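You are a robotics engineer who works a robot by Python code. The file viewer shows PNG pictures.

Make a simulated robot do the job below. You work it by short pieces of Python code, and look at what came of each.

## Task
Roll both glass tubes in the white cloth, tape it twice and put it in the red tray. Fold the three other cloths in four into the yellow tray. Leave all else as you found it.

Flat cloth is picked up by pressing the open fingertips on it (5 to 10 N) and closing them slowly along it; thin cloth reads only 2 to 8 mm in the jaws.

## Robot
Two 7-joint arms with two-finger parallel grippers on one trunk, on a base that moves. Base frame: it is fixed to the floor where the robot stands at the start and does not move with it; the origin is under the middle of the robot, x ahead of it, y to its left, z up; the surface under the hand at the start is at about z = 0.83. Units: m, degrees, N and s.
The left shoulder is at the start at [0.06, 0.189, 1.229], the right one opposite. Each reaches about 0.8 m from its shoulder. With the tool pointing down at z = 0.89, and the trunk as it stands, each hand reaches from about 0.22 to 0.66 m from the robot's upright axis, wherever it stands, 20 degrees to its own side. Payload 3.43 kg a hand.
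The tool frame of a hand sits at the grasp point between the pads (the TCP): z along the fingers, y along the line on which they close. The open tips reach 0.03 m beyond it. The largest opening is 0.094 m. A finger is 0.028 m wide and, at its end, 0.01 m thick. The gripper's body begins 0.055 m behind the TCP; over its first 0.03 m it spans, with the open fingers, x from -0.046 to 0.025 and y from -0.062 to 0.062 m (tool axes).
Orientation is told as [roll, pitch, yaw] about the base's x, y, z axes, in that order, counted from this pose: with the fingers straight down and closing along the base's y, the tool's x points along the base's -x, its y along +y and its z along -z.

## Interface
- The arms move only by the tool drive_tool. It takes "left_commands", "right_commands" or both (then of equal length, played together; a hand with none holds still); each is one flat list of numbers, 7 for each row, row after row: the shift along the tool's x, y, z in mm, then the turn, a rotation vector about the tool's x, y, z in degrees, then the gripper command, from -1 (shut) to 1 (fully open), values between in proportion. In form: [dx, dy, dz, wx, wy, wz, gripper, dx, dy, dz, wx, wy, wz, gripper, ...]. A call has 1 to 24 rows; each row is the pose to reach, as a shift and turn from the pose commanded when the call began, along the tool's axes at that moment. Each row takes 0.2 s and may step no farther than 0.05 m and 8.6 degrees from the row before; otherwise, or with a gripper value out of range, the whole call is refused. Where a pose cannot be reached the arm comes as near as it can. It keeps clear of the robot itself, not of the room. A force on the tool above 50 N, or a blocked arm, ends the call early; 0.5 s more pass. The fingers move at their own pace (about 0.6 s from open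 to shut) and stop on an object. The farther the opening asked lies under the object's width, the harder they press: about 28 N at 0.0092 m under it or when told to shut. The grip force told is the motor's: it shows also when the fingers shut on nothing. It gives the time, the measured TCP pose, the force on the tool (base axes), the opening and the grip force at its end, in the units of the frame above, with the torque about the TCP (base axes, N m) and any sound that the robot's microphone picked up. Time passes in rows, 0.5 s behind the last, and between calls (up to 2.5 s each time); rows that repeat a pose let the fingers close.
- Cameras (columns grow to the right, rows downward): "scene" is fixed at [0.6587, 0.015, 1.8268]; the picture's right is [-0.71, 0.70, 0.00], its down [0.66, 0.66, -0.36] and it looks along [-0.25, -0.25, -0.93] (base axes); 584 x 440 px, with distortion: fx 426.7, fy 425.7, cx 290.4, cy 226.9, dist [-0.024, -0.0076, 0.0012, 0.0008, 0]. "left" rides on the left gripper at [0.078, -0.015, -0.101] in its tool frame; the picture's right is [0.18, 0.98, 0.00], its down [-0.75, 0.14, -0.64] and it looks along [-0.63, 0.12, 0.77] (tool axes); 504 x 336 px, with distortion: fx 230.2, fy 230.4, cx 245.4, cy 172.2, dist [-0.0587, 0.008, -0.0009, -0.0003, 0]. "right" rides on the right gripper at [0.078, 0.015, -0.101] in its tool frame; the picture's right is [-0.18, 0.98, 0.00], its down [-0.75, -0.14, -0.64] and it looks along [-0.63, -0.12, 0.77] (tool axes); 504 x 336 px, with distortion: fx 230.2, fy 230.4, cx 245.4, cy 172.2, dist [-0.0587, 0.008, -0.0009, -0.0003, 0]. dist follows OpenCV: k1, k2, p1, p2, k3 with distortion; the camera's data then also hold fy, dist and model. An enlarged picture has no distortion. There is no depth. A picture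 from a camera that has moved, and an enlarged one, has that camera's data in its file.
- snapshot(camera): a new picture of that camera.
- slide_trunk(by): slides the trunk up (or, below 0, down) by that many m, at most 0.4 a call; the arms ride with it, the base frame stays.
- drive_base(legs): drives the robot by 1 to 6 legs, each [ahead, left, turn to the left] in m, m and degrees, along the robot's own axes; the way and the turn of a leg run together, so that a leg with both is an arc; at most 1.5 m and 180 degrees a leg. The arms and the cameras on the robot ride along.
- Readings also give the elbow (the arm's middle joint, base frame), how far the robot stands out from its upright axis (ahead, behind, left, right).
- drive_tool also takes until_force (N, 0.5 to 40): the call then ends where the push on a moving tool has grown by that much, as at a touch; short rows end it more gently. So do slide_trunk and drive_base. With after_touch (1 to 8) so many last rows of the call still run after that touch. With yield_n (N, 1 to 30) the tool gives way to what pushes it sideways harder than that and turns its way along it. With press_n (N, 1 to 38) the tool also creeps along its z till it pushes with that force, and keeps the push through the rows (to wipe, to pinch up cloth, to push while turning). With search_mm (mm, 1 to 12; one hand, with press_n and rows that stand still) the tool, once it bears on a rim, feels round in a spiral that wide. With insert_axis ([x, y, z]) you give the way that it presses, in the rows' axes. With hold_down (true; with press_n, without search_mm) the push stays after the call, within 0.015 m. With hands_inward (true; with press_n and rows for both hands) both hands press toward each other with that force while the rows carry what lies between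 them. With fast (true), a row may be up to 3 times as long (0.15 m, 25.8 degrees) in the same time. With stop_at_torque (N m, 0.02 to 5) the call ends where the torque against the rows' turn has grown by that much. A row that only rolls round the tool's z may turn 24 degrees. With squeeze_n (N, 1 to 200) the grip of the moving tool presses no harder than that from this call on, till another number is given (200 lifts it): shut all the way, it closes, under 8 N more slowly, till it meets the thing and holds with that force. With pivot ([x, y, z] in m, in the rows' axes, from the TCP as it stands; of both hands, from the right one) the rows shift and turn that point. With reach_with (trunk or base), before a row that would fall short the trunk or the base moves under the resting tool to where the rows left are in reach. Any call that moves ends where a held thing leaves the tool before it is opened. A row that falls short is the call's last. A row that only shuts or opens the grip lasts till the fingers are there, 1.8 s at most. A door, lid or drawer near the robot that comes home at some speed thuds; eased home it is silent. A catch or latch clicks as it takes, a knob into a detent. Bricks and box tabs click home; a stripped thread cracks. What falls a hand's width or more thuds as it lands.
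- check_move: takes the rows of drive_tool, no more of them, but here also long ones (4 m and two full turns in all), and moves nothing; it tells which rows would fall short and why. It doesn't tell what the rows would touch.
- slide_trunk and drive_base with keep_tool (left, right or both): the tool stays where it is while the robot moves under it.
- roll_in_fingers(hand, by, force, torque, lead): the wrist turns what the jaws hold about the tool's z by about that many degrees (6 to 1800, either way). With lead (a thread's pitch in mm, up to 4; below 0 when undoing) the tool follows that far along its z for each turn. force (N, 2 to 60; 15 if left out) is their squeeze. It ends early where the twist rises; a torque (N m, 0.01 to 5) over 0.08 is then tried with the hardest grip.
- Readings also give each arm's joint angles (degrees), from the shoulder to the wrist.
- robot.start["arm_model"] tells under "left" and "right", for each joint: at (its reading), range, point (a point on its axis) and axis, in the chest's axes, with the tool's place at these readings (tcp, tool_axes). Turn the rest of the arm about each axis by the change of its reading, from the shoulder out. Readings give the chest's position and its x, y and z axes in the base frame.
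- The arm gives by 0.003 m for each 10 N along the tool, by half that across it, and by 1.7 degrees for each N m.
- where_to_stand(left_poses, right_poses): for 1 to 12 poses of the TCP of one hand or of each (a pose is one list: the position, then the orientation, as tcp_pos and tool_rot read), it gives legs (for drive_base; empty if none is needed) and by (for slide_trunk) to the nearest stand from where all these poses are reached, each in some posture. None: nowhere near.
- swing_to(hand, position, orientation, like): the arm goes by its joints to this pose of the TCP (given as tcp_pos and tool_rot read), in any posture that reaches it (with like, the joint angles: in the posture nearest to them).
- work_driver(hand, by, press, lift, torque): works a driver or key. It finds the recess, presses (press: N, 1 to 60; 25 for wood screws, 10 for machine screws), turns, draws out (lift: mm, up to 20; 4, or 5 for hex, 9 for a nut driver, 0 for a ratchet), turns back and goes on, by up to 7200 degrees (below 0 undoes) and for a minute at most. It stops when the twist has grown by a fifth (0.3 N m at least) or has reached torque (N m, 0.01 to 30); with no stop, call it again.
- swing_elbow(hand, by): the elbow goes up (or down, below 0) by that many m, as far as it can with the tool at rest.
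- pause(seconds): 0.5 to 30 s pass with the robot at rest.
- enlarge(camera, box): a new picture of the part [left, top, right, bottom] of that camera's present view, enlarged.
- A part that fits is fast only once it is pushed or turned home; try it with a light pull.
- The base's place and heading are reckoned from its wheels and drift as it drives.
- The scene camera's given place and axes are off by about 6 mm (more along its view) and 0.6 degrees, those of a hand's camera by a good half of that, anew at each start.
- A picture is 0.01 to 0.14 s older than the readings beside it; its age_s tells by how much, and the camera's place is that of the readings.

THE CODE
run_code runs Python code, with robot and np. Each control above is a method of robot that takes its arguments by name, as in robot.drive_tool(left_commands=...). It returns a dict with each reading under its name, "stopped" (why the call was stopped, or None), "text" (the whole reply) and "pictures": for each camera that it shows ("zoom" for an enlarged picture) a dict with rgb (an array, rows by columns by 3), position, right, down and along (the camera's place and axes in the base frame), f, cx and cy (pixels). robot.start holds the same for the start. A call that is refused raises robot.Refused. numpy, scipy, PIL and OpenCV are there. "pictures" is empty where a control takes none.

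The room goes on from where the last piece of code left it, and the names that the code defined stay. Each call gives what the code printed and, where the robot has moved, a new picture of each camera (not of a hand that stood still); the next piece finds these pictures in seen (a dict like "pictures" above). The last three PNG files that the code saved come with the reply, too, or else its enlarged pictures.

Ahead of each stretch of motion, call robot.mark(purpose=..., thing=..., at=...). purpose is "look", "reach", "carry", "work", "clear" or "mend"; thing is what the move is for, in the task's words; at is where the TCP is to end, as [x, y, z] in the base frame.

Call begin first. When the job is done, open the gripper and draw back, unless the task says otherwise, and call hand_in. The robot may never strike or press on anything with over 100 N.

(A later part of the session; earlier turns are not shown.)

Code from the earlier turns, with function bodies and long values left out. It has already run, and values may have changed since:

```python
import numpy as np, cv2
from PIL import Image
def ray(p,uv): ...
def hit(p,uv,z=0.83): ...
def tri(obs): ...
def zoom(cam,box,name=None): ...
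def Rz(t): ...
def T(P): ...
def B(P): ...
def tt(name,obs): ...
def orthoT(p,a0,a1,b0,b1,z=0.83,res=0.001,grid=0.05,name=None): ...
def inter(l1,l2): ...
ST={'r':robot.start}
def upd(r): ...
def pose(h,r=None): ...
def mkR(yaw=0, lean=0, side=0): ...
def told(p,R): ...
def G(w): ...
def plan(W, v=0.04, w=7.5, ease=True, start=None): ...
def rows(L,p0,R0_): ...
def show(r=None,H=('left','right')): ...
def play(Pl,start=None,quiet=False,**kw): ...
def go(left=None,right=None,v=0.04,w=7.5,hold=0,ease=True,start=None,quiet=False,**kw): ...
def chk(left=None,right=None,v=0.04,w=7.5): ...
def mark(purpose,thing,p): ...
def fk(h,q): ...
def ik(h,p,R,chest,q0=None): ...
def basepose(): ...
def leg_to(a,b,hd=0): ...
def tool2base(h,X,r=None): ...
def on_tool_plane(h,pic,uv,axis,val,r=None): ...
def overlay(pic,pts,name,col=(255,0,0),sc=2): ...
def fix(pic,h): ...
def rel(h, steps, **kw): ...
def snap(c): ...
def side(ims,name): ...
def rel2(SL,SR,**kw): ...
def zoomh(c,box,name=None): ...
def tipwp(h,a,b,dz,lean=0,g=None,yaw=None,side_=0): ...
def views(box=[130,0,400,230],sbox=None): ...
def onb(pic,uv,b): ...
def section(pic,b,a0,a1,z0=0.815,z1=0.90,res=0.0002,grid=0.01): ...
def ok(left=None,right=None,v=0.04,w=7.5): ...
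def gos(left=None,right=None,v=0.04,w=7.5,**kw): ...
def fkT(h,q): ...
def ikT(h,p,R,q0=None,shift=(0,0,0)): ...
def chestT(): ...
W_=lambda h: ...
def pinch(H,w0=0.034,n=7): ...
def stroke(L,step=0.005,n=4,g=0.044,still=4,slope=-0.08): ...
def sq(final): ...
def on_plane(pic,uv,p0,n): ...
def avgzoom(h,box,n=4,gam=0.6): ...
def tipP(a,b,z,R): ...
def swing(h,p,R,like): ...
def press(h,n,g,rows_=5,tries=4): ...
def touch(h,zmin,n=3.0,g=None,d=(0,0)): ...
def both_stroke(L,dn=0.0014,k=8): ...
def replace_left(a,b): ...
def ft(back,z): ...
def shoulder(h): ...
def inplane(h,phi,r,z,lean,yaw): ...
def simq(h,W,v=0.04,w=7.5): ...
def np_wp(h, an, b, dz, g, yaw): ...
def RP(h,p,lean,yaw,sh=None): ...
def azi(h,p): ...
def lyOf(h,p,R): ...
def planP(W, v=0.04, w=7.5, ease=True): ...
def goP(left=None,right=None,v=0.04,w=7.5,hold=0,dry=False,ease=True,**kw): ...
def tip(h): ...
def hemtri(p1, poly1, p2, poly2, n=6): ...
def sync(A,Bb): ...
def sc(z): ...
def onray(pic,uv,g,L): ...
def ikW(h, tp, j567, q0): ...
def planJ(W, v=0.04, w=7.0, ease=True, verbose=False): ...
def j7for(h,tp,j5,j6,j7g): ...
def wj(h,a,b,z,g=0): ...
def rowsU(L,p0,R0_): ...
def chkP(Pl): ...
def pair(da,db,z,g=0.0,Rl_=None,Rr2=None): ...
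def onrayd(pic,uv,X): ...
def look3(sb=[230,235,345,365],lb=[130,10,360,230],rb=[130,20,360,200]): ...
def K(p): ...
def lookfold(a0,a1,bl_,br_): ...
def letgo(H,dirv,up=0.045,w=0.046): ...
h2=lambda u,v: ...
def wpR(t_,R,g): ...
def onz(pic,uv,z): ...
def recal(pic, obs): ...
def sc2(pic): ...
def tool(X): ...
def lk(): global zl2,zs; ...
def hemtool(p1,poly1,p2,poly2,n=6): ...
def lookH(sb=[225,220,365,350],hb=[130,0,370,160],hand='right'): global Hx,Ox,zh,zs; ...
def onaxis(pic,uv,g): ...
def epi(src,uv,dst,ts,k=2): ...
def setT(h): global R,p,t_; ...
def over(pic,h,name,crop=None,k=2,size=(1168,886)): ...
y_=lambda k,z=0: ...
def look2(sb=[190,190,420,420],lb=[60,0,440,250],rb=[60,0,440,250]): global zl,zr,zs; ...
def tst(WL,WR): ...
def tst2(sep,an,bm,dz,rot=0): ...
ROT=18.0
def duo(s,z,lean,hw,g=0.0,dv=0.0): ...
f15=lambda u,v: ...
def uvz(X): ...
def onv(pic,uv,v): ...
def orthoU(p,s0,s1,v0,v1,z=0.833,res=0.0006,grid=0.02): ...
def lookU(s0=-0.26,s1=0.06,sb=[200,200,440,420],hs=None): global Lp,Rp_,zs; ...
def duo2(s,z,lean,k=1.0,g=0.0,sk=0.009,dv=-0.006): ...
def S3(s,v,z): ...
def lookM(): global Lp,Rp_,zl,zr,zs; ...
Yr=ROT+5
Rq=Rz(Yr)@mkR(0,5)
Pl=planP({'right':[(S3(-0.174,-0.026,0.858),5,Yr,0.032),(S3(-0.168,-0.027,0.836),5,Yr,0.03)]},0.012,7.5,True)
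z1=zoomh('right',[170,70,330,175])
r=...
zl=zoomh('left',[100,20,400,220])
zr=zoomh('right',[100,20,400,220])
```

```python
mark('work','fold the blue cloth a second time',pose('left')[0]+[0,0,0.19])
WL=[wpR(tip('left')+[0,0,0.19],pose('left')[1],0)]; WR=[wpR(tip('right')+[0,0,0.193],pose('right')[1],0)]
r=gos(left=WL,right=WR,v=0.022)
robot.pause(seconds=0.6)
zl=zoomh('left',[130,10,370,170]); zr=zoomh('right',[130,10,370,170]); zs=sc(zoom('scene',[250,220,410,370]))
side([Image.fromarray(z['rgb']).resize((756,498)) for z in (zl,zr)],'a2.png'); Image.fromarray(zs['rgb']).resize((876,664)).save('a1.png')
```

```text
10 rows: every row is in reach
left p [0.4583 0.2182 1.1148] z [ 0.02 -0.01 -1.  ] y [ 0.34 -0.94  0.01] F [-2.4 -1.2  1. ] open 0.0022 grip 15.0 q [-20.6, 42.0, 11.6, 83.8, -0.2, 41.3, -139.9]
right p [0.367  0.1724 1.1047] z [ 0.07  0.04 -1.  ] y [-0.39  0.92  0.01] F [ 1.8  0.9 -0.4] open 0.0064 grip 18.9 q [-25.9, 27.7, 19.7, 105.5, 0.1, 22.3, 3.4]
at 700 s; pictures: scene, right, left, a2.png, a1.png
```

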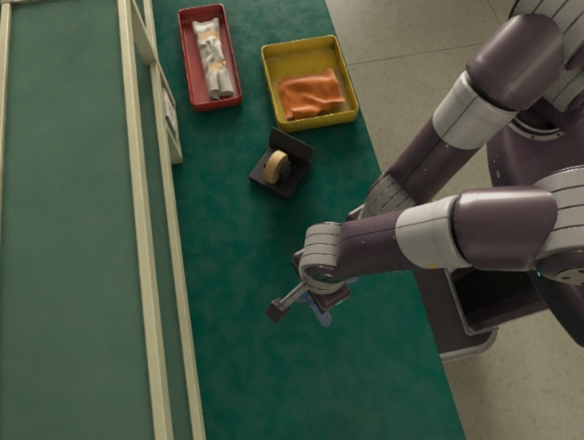

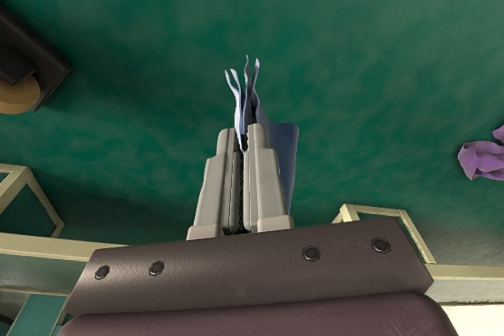

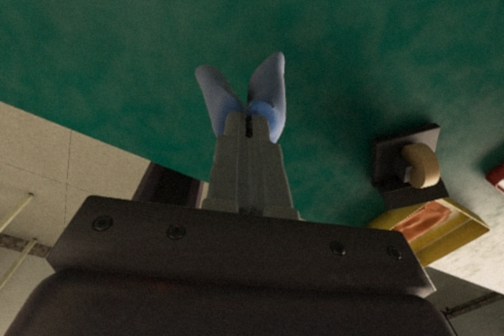

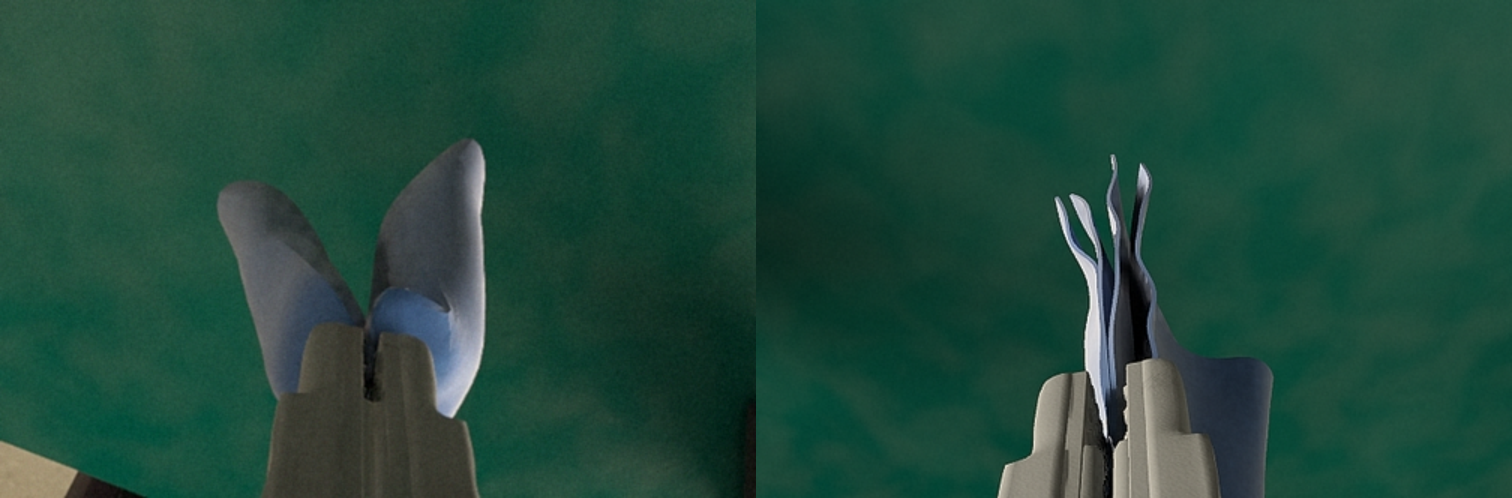

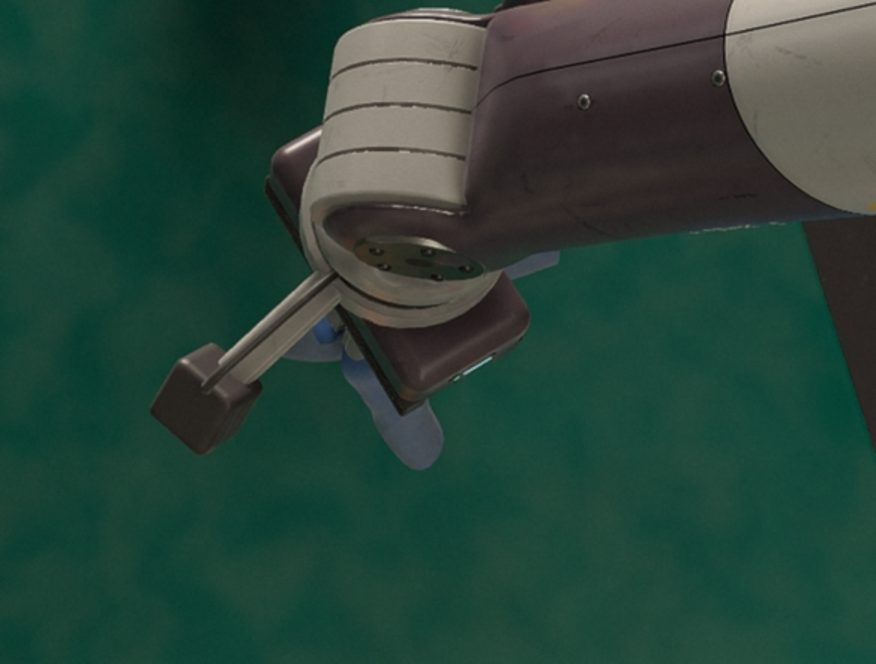

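```python
HD=-24.0; hd0=basepose()[1]
tl=tip('left'); tr=tip('right'); Rl=pose('left')[1]; Rr_=pose('right')[1]; print(tl,tr)
path=[(0,0.995),(-0.02,0.965),(-0.06,0.925),(-0.10,0.885),(-0.135,0.855)]
M=Rz(hd0-HD)
def lay(path,M=np.eye(3),da=0):
    WL=[wpR(np.r_[(tl+M@[da,db,0])[:2],z+0.005],Rl,0) for db,z in path]; WR=[wpR(np.r_[(tr+M@[da,db,0])[:2],z-0.005],Rr_,0) for db,z in path]; return WL,WR
WL,WR=lay(path,M); good=ok(WL,WR,0.02,7.5)
bp=basepose()[0]; off=Rz(-hd0)@((tl+tr)/2-np.r_[bp,0]); tgt=np.array([0.328,-0.36,0])-Rz(HD)@off; print(off,tgt, leg_to(tgt[0],tgt[1],HD))
```

```text
[0.4589 0.218  1.0848] [0.3691 0.1736 1.0748]
16 rows: left hand would fall short: row 15, 16 (row 15: joint 6 at its end (1 is at the shoulder); short by 0.011 m and 0.0 degrees; no clear posture reaches the last pose from here; it does with the base 0.0 m ahead and -0.1 to the left and the trunk moved by -0.15; with reach_with the robot looks for a place from which the rows are in reach)
[ 0.4571 -0.0001  1.0798] [-0.0895 -0.174  -1.0798] [0.0289186130206414, -0.3700361487667897, -24.562263819126017]
at 700 s; pictures: scene
```

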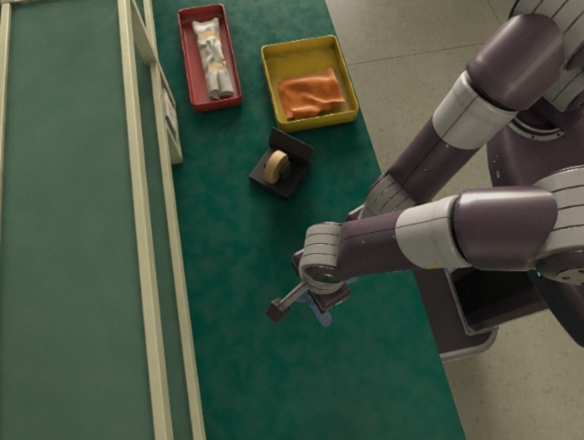

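```python
for sh,dz in ((0,0.09),(0.03,0.09),(0.06,0.0),(0.05,0.09)):
    WL,WR=lay([(db+sh,z+dz) for db,z in path]+[(-0.15+sh,0.85+dz)],M); print(sh,dz,end=' '); ok(WL,WR,0.02,7.5)
    print(ikT('left',WL[-1][0],WL[-1][1],np.array(ST['r']['left_joint angles'])),ikT('right',WR[-1][0],WR[-1][1],np.array(ST['r']['right_joint angles'])))
```

```text
0 0.09 12 rows: left hand would fall short: row 11, 12 (row 11: joint 6 at its end (1 is at the shoulder); short by 0.009 m and 0.0 degrees; no clear posture reaches the last pose from here; it does with the base 0.0 m ahead and -0.1 to the left; with reach_with the robot looks for a place from which the rows are in reach)
(array([ -31.,   92.,  -12.,   43.,   -0.,   53., -129.]), 9.1) (array([ -3.,  50.,  26.,  87.,   9.,  12., -28.]), 0.0)
0.03 0.09 14 rows: every row is in reach
(array([ -30.,   83.,   -0.,   44.,   -0.,   52., -131.]), 0.0) (array([ -7.,  49.,  27.,  89.,   9.,  10., -24.]), 0.0)
0.06 0.0 18 rows: every row is in reach
(array([ -28.,   94.,   -0.,   40.,   -0.,   45., -133.]), 0.0) (array([-12.,  61.,  34.,  74.,  13.,   6., -23.]), 0.0)
0.05 0.09 15 rows: every row is in reach
(array([ -28.,   78.,    3.,   52.,   -0.,   46., -132.]), 0.0) (array([-10.,  48.,  28.,  90.,   9.,   9., -21.]), 0.0)
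at 700 s; pictures: scene
```

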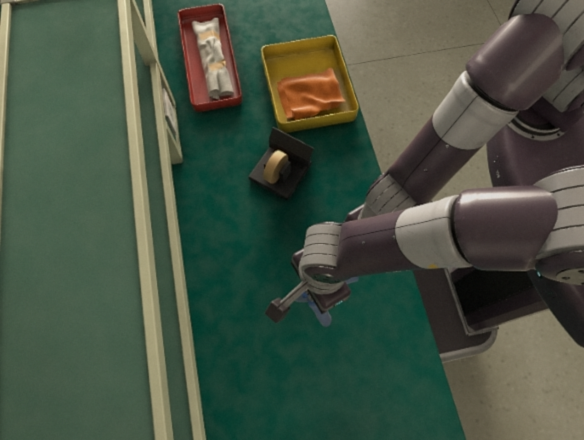

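```python
tgt=np.array([0.34,-0.44,0])-Rz(HD)@off; lg=leg_to(tgt[0],tgt[1],HD); print(tgt,lg)
mark('carry','blue cloth',np.array([0.385,-0.44,1.115]))
r=upd(robot.drive_base(legs=[lg])); show(r); print(basepose())
Lp=snap('left'); Rp_=snap('right'); zs=sc(zoom('scene',[230,0,390,140]))
side([orthoT(Lp,0.18,0.48,-0.62,-0.24,z=0.878,res=0.0005,grid=0.02),orthoT(Rp_,0.18,0.48,-0.62,-0.24,z=0.875,res=0.0005,grid=0.02)],'a2.png')
Image.fromarray(zs['rgb']).resize((876,664)).save('a1.png'); print(tip('left'),tip('right'))
```

```text
[-0.0775 -0.254  -1.0798] [0.05713281610209536, -0.44651559840318844, -24.562263819126017]
left p [ 0.3955 -0.4416  1.1146] z [ 0.02 -0.01 -1.  ] y [-0.08 -1.    0.01] F [-2.4  0.   0.8] open 0.0022 grip 14.8 q [-20.6, 42.1, 11.6, 83.7, -0.3, 41.3, -139.9]
right p [ 0.2931 -0.446   1.1044] z [ 0.08  0.01 -1.  ] y [0.02 1.   0.01] F [ 1.6  0.3 -0.6] open 0.0064 grip 18.4 q [-25.9, 27.6, 19.7, 105.6, 0.1, 22.2, 3.4]
(array([-0.0725, -0.2625]), np.float64(-23.937736180873983))
[ 0.396  -0.4419  1.0846] [ 0.2956 -0.4458  1.0745]
at 703 s; pictures: scene, right, left, a2.png, a1.png
```

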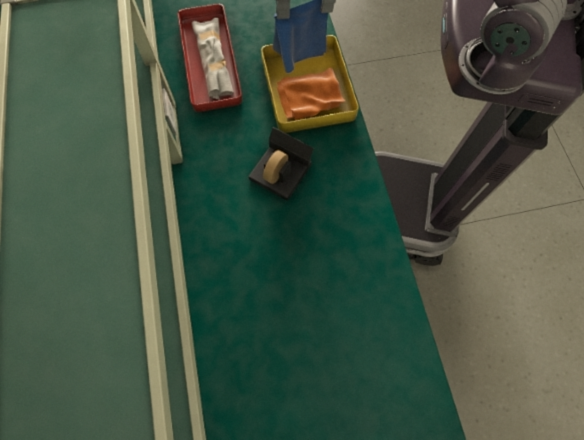

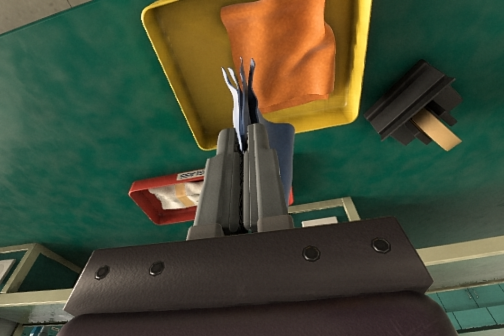

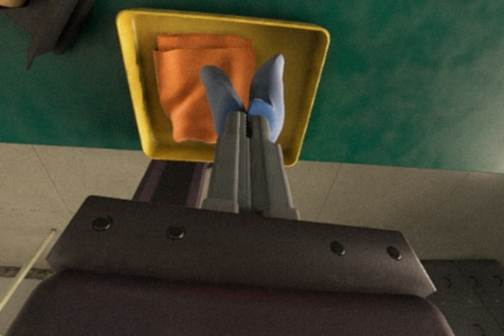

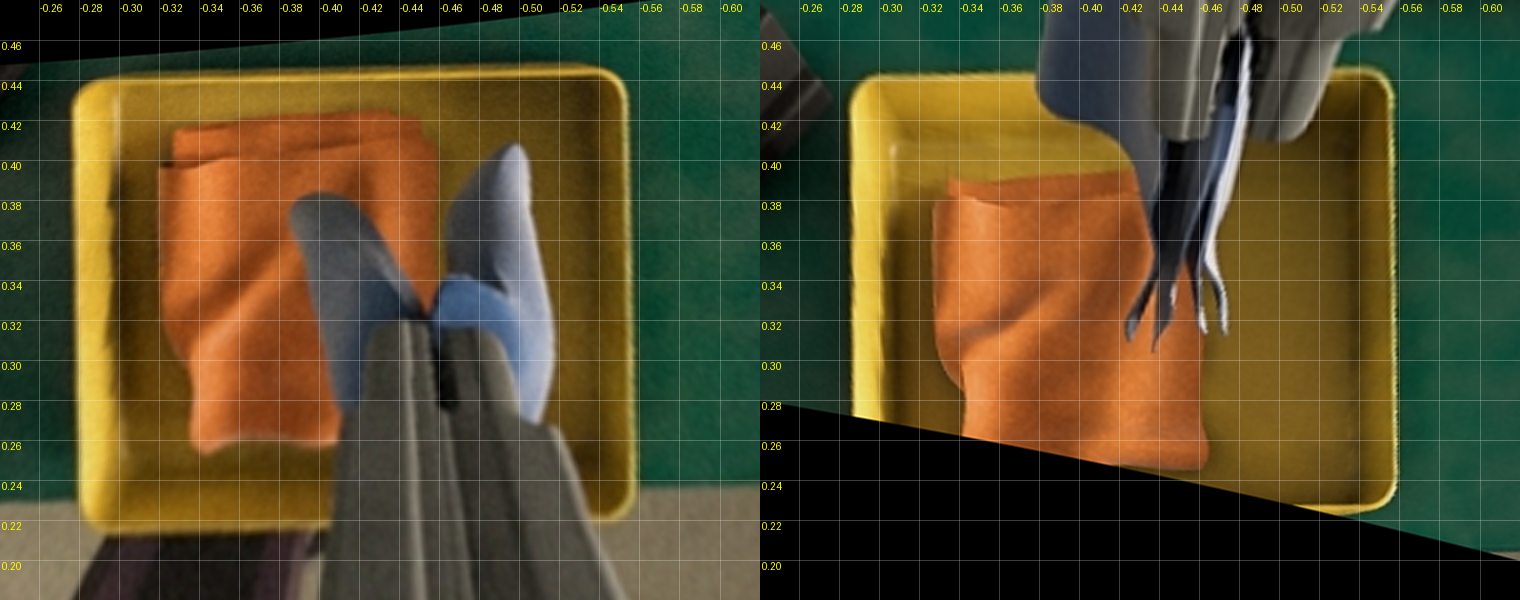

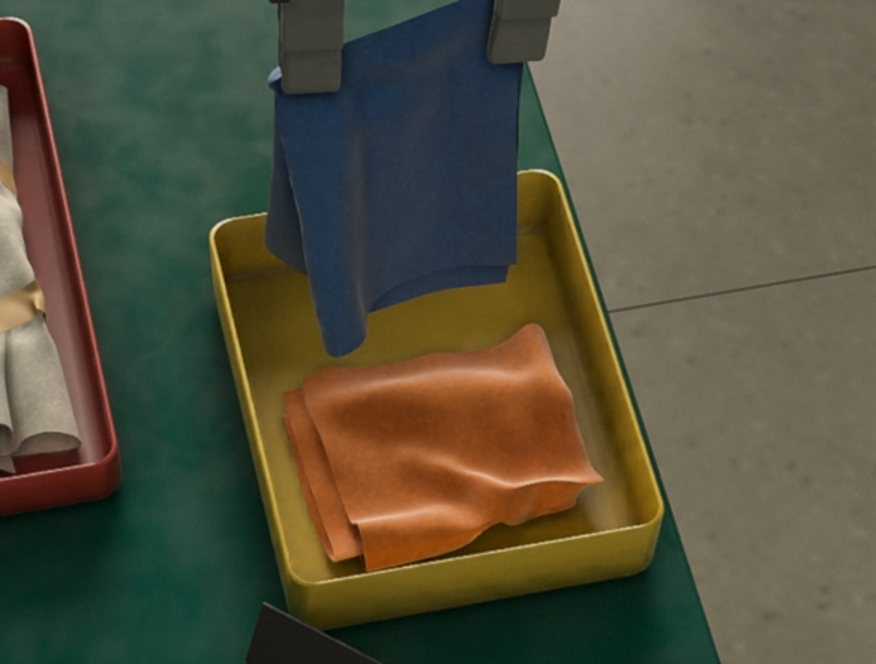

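```python
tl=tip('left'); tr=tip('right'); Rl=pose('left')[1]; Rr_=pose('right')[1]; b0=(tl[1]+tr[1])/2
path=[(-0.37-b0,1.04),(-0.342-b0,1.003),(-0.36-b0,0.977),(-0.398-b0,0.937),(-0.44-b0,0.897)]
WL,WR=lay(path,da=-0.018)
mark('carry','blue cloth',WL[-1][0])
r=gos(left=WL,right=WR,v=0.02)
zs,zl,zr=look3([240,10,380,140],[60,20,400,240],[100,20,440,240])
```

```text
15 rows: every row is in reach
left p [ 0.3772 -0.437   0.932 ] z [ 0.02 -0.01 -1.  ] y [-0.08 -1.    0.01] F [-0.4  0.1  0.4] open 0.0022 grip 14.7 q [-22.1, 63.6, 18.7, 73.3, -1.3, 23.2, -137.5]
right p [ 0.2748 -0.4414  0.922 ] z [ 0.08  0.01 -1.  ] y [0.02 1.   0.01] F [-0.9  0.4  0. ] open 0.0064 grip 19.2 q [-26.6, 55.3, 25.5, 94.5, -6.3, -0.2, 10.4]
at 707 s; pictures: scene, right, left, a2.png, a1.png
```

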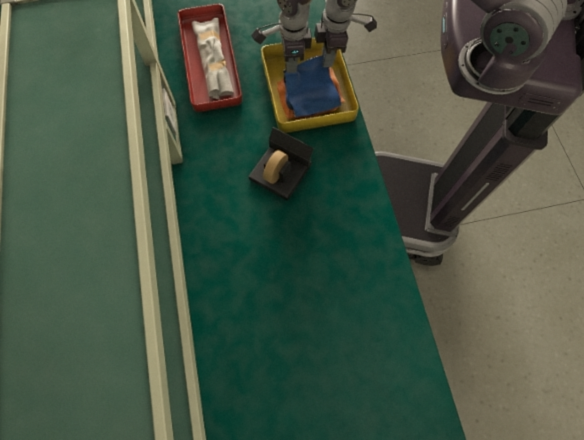

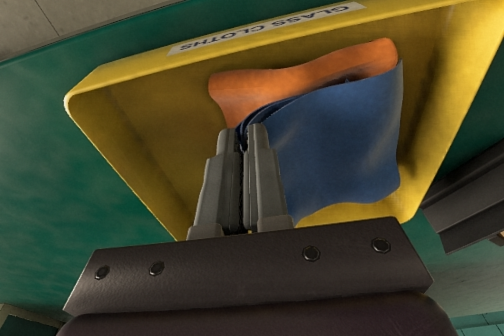

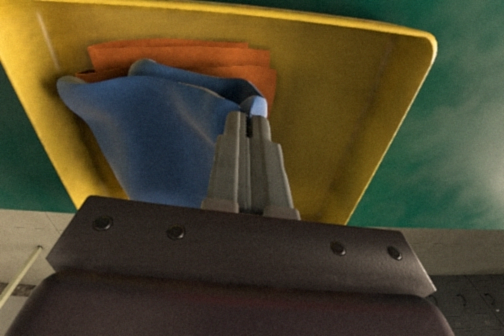

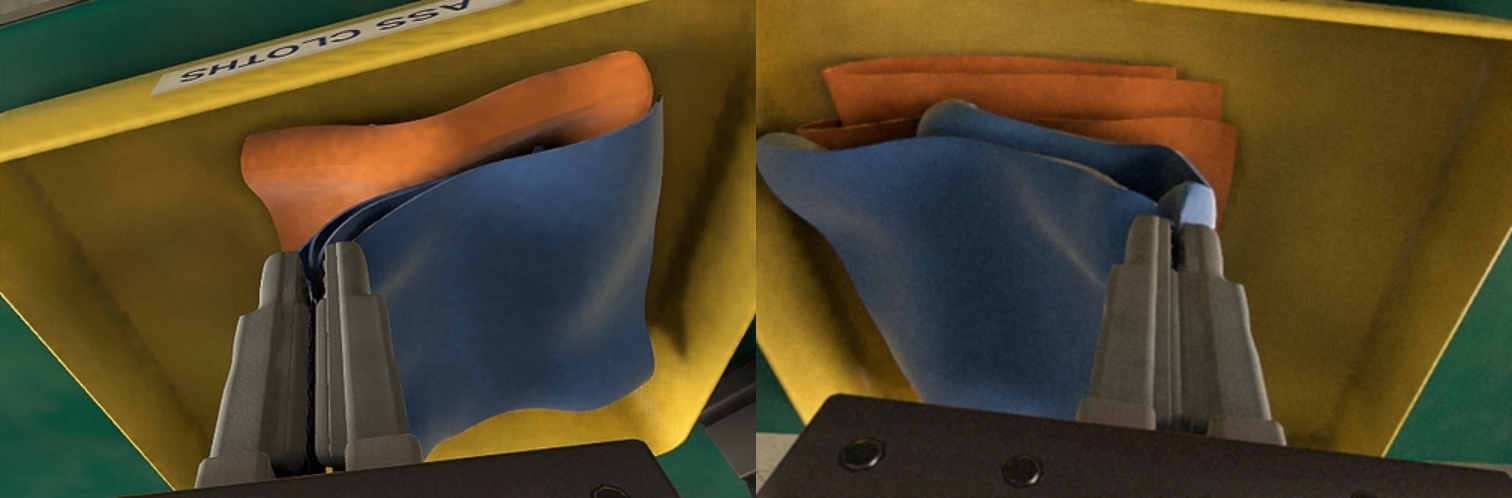

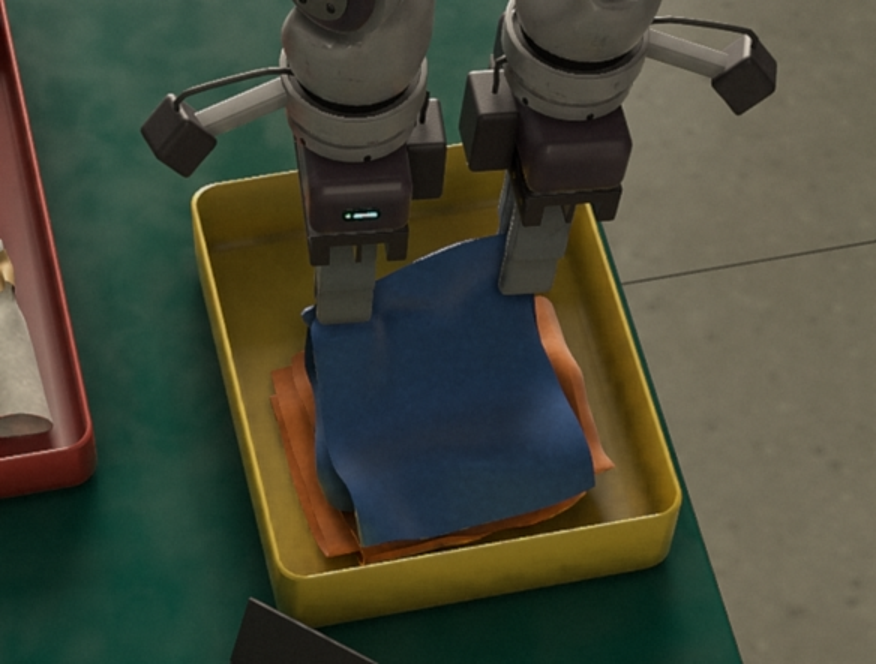

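```python
WL,WR=lay([(-0.472-b0,0.882),(-0.496-b0,0.868)],da=-0.018)
mark('carry','blue cloth',WL[-1][0])
r=gos(left=WL,right=WR,v=0.013)
zs,zl,zr=look3([250,15,370,135],[20,20,320,220],[170,20,470,220])
```

```text
6 rows: every row is in reach
left p [ 0.378  -0.4936  0.903 ] z [ 0.02 -0.02 -1.  ] y [-0.08 -1.    0.02] F [-0.4  0.4  0.7] open 0.0022 grip 15.0 q [-26.4, 76.4, 12.4, 58.3, -0.2, 31.3, -134.2]
right p [ 0.2763 -0.4984  0.8931] z [ 0.08  0.   -1.  ] y [0.02 1.   0.01] F [-0.8 -0.   0.1] open 0.0064 grip 18.5 q [-17.4, 66.1, 14.9, 96.5, -17.3, -2.2, 12.2]
at 709 s; pictures: scene, right, left, a2.png, a1.png
```

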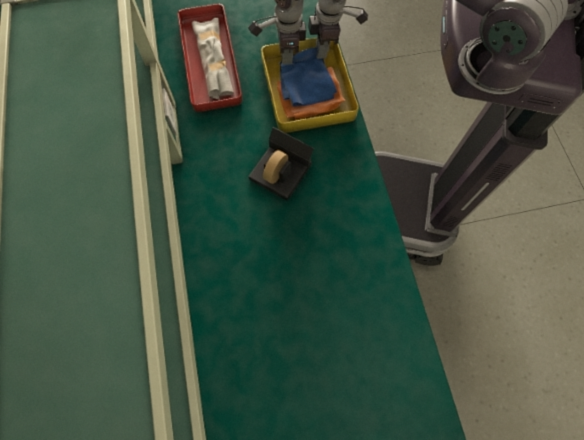

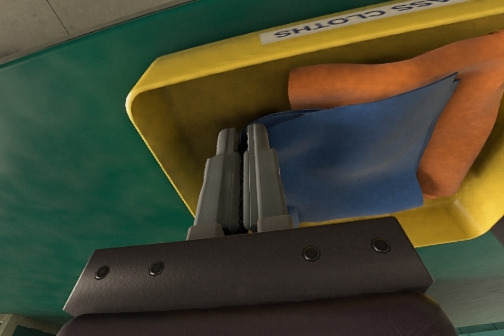

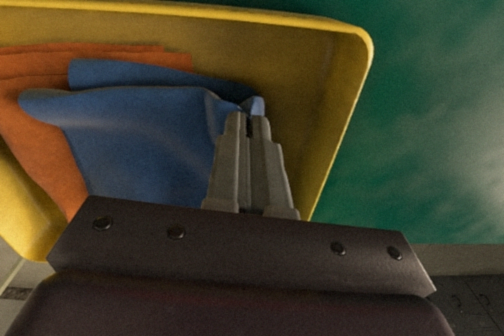

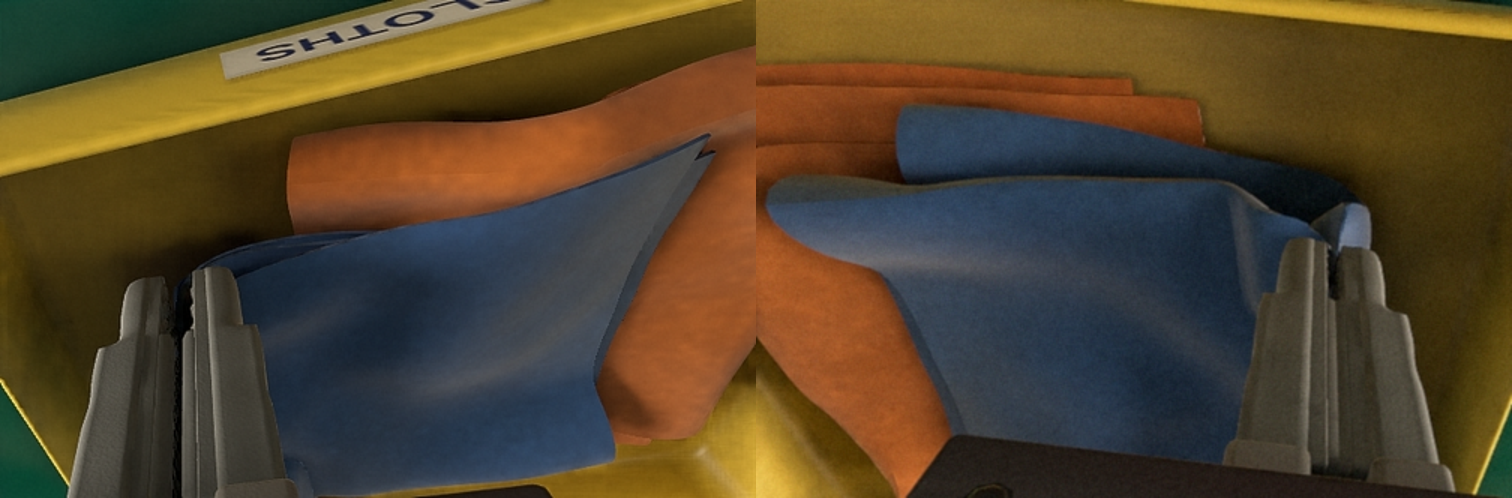

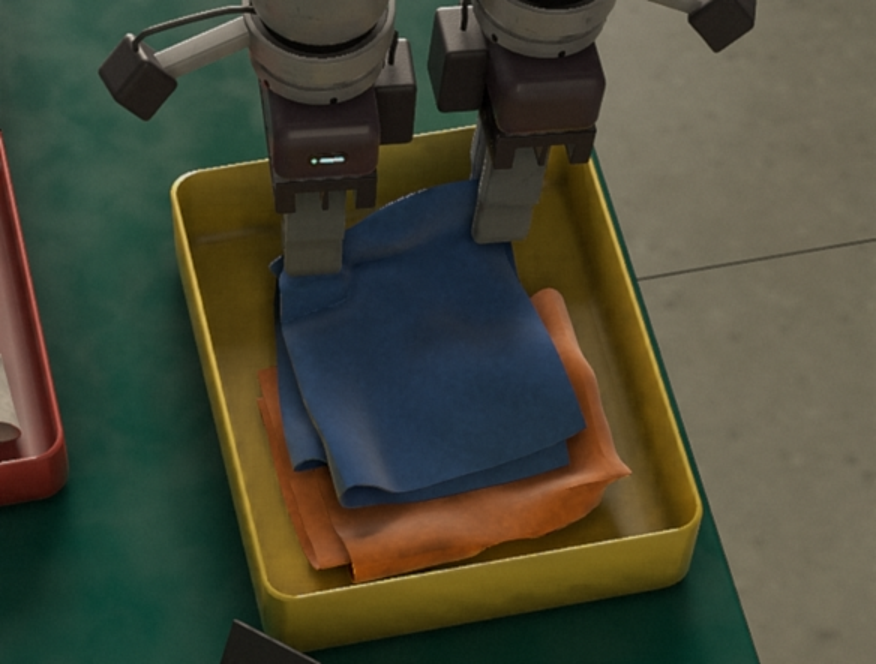

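```python
mark('clear','blue cloth',pose('left')[0]+[0,-0.012,0.06])
st=[([0,-0.001,-0.007],0.0),([0,-0.007,-0.010],0.018),([0,-0.014,-0.008],0.03),([0,-0.016,0.008],0.032),([0,-0.015,0.035],0.032),([0,-0.010,0.07],0.032)]
r=rel2(st,st)
zs,zl,zr=look3([250,15,370,135],[60,20,360,220],[140,20,440,220])
```

```text
left p [ 0.3777 -0.5043  0.9728] z [ 0.01 -0.02 -1.  ] y [-0.08 -1.    0.02] F [-0.5  0.3  0.5] open 0.0304 grip 0.0 q [-27.2, 66.0, 12.4, 64.6, -0.1, 35.7, -133.5]
right p [ 0.2753 -0.5074  0.9631] z [ 0.09  0.   -1.  ] y [0.02 1.   0.  ] F [-0.5  0.   0. ] open 0.0304 grip 0.0 q [-16.1, 65.7, -9.1, 119.1, -42.4, -1.0, 35.9]
at 713 s; pictures: scene, right, left, a2.png, a1.png
```

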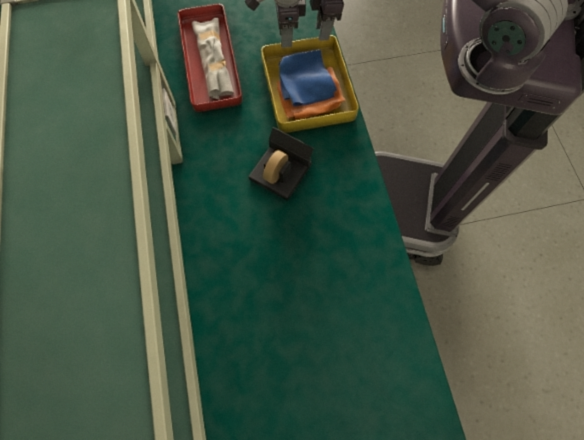

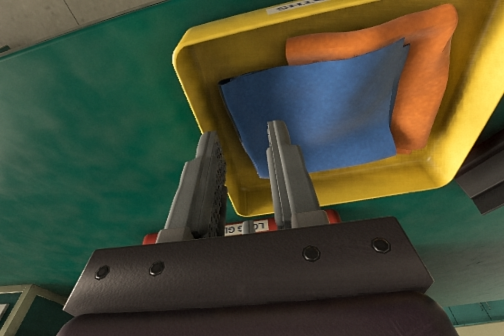

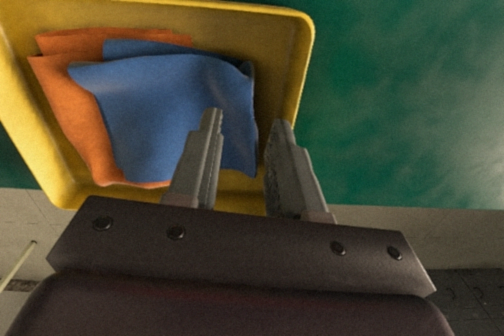

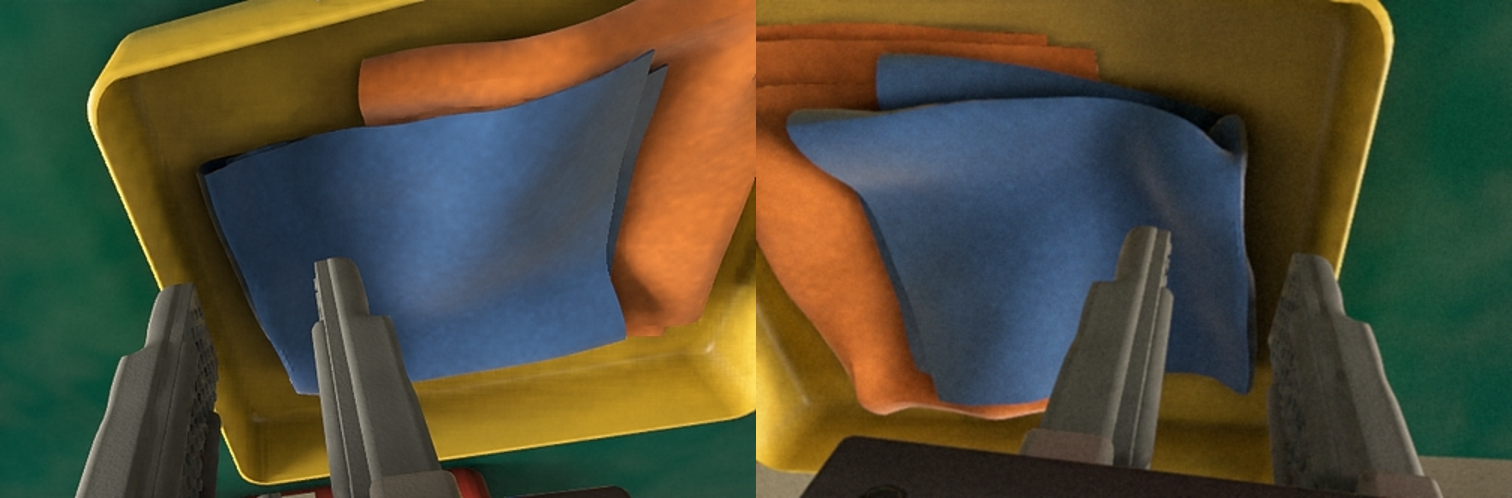

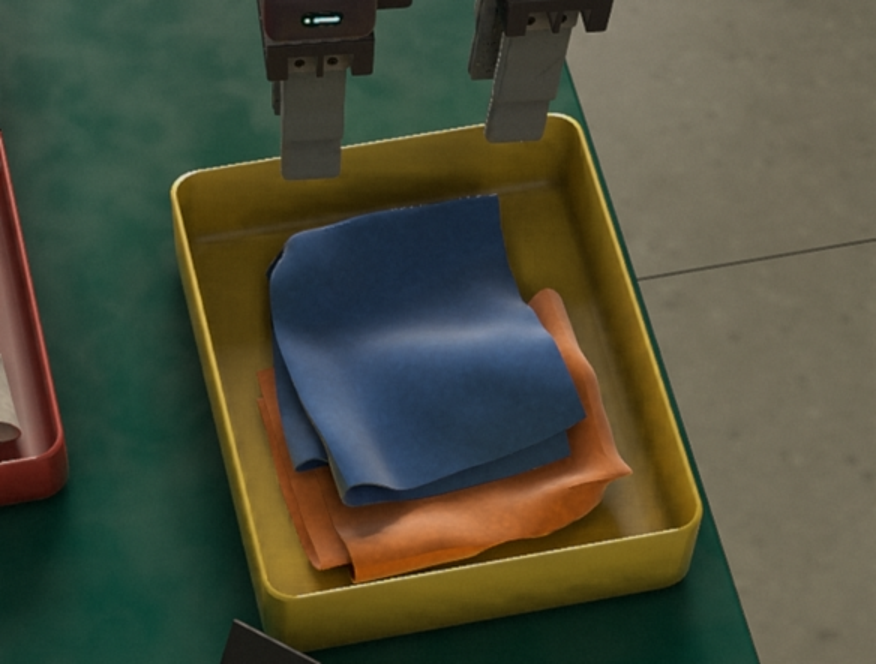

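```python
bp,hdn=basepose(); BF=np.array([-0.04,0.38,0])
def now(P): P=np.array(P,float); X=np.r_[bp,0]+Rz(hdn)@(P-BF); return X
tL=now([0.50,0.76,1.05]); tR=now([0.36,0.22,1.08]); print(tL,tR)
WL=[(tip('left')+[0.01,0.04,0.09],3,-172,0.04),(tL,10,-60+hdn,0.05)]
WR=[(tip('right')+[0.0,-0.0,0.09],8,None,0.024),(tR,55,azi('right',tR),0.024)]
Pl=goP(left=WL,right=WR,dry=True)
print(ikT('right',*Pl['right'][-1][:2],np.array([-20,10,40,110,0,-40,0.])))
```

```text
[ 0.5753 -0.1343  1.05  ] [ 0.2282 -0.571   1.08  ]
16 rows: right hand would fall short: row 3, 4, 10, 11, 12, 13, 14, 15, 16 (row 3: joint 5 at its end (1 is at the shoulder); short by 0.032 m and 1.0 degrees; another posture of the arm reaches the last pose; with reach_with the robot looks for a place from which the rows are in reach)
(array([ -4.,   8.,  64., 123.,  -0., -70.,   0.]), 0.0)
at 713 s; pictures: scene
```

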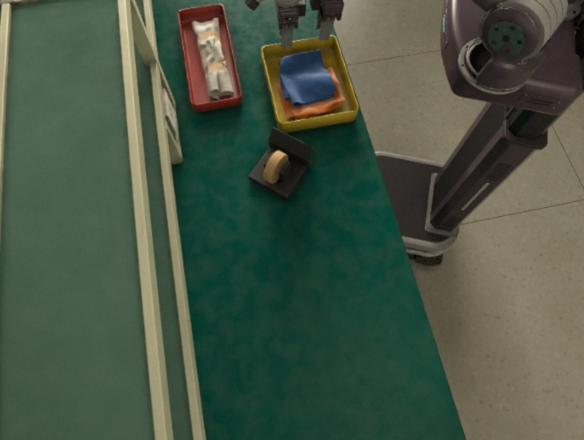

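```python
for ln,dz in ((25,0.05),(35,0.06),(20,0.02)):
    WL=[(tip('left')+[0.02,0.05,0.07],3,-170,0.04),(tL,10,-60+hdn,0.05)]
    WR=[(tip('right')+[0.0,-0.01,dz],ln,None,0.024),(tR,55,azi('right',tR),0.024)]
    Pl=goP(left=WL,right=WR,dry=True)
```

```text
16 rows: right hand would fall short: row 1 (row 1: the arm can't take that pose from this posture; short by 0.009 m and 4.0 degrees; another posture of the arm reaches the last pose; with reach_with the robot looks for a place from which the rows are in reach)
17 rows: right hand would fall short: row 1 (row 1: the arm can't take that pose from this posture; short by 0.007 m and 4.0 degrees; another posture of the arm reaches the last pose; with reach_with the robot looks for a place from which the rows are in reach)
15 rows: right hand would fall short: row 1 (row 1: the arm can't take that pose from this posture; short by 0.005 m and 4.0 degrees; another posture of the arm reaches the last pose; with reach_with the robot looks for a place from which the rows are in reach)
at 713 s; pictures: scene
```

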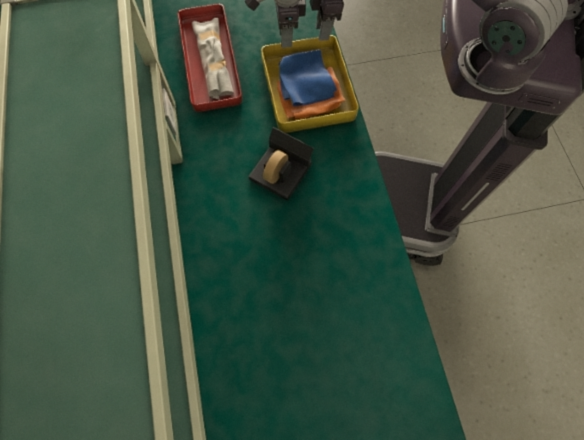

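```python
qLe,_=ikT('left',*Pl['left'][-1][:2],np.array([10,50,10,80,0,30,-60.])); qRe,_=ikT('right',*Pl['right'][-1][:2],np.array([-20,10,40,110,0,-40,0.])); print(qLe,qRe)
PJ=planJ({'left':[(tip('left')+[0.02,0.05,0.07],0,38,-125,0.04),(tL,0,qLe[5],qLe[6],0.05)],'right':[(tip('right')+[0,-0.01,0.05],-25,-20,20,0.026),(tR,0,qRe[5],qRe[6],0.024)]},verbose=True)
print(chkP(PJ))
```

```text
[ 21.  49.  10.  81.  -0.  30. -82.] [ -4.   8.  64. 123.  -0. -70.   0.]
left [ 0.378 -0.505  0.943] [ -27.   66.   12.   64.   -0.   36. -134.] z [ 0.02 -0.02 -1.  ] x [ 1.   -0.08  0.02]
left [ 0.397 -0.457  1.012] [ -22.   53.   13.   76.   -0.   38. -125.] z [ 0. -0. -1.] x [ 0.99  0.16 -0.  ]
left [ 0.575 -0.134  1.05 ] [ 21.  48.  12.  80.   0.  30. -82.] z [ 0.18 -0.01 -0.98] x [-0.1   0.99 -0.02]
right [ 0.278 -0.507  0.933] [-16.  66.  -9. 119. -42.  -1.  36.] z [ 0.09 -0.   -1.  ] x [-1.    0.02 -0.09]
right [ 0.278 -0.517  0.982] [-10.  57.  -7. 132. -25. -19.  20.] z [ 0.31  0.07 -0.95] x [-0.94  0.17 -0.29]
right [ 0.228 -0.571  1.08 ] [ -4.  32.  25. 145.   0. -70.   0.] z [ 0.7  -0.24 -0.68] x [-0.64  0.22 -0.74]
16 rows: every row is in reach
True
at 713 s; pictures: scene
```

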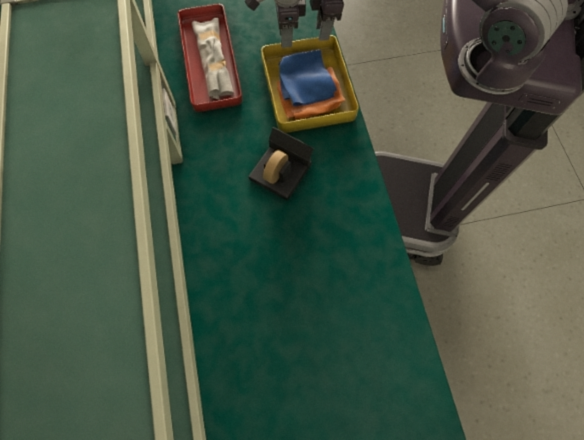

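```python
mark('reach','purple cloth',np.array([0.495,0.757,1.08]))
r=play(PJ)
r=upd(robot.drive_base(legs=[leg_to(-0.04,0.38,0)])); show(r); print(basepose())
Lp=snap('left'); zl=zoomh('left',[120,0,420,200]); Image.fromarray(zl['rgb']).resize((1008,664)).save('a2.png')
zs=sc(zoom('scene',[250,15,370,135])); Image.fromarray(zs['rgb']).resize((876,664)).save('a1.png')
```

```text
left p [ 0.5713 -0.1337  1.0804] z [ 0.18 -0.01 -0.98] y [0.98 0.1  0.18] F [-0.1  0.   0.7] open 0.0493 grip 0.1 q [21.4, 46.3, 15.8, 77.0, -0.1, 30.7, -82.1]
right p [ 0.2057 -0.5628  1.0995] z [ 0.7  -0.24 -0.67] y [ 0.33  0.95 -0.  ] F [-0.8  0.1 -0.1] open 0.0231 grip 0.0 q [-4.4, 35.7, 21.6, 147.7, -0.1, -73.2, -0.3]
left p [0.4919 0.7788 1.0802] z [ 0.16  0.07 -0.98] y [0.85 0.5  0.18] F [-0.3  0.3  0.6] open 0.0493 grip 0.1 q [21.4, 46.3, 15.8, 77.0, 0.0, 30.7, -82.2]
right p [0.3384 0.2361 1.0998] z [ 0.74  0.07 -0.67] y [-0.1  1.  -0. ] F [-0.6  0.2  0.1] open 0.0231 grip 0.1 q [-4.3, 35.8, 21.6, 147.7, -0.1, -73.1, -0.3]
(array([-0.042 ,  0.3967]), np.float64(0.662263819126018))
at 721 s; pictures: scene, right, left, a2.png, a1.png
```

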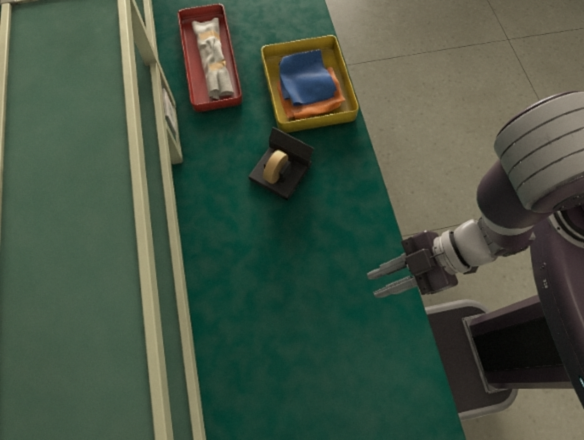

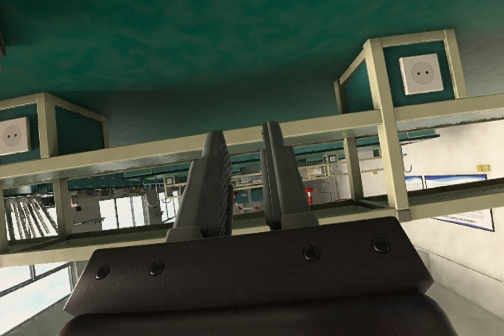

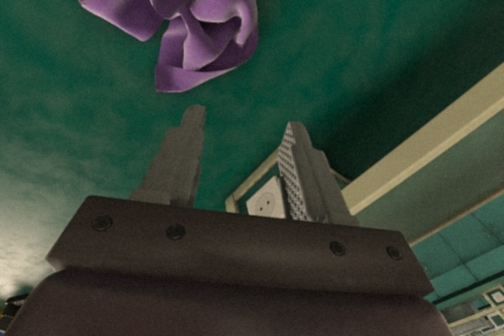

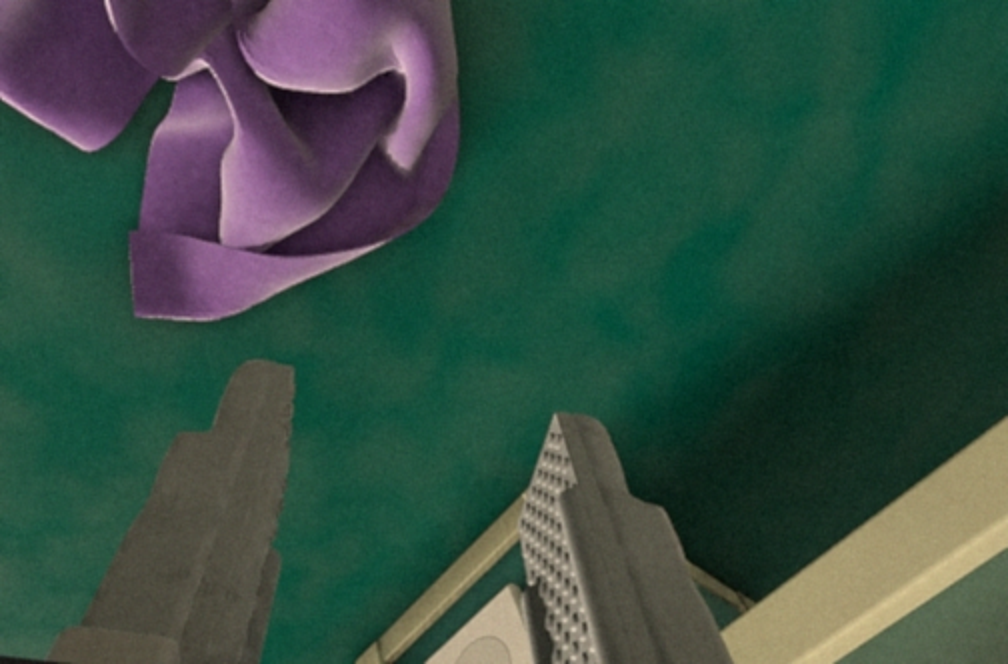

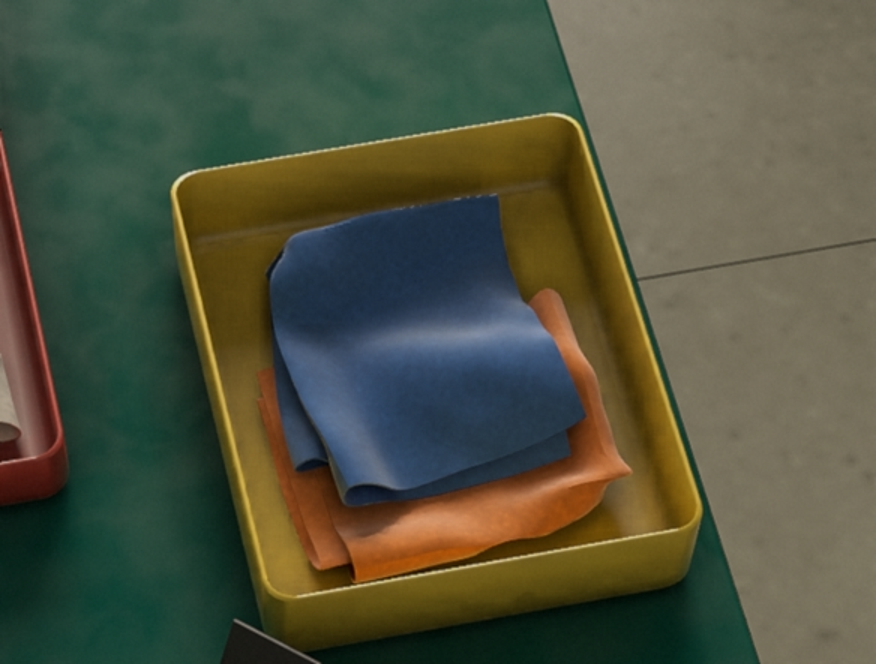

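```python
zl=zoomh('left',[70,0,270,130]); Image.fromarray(zl['rgb']).resize((1008,664)).save('a1.png')
orthoT(Lp,0.36,0.66,0.62,0.92,z=0.85,res=0.0004,grid=0.02).save('a2.png')
print(T(Lp['position']))
```

```text
[0.4257 0.8318 1.177 ]
at 721 s; pictures: a1.png, a2.png
```

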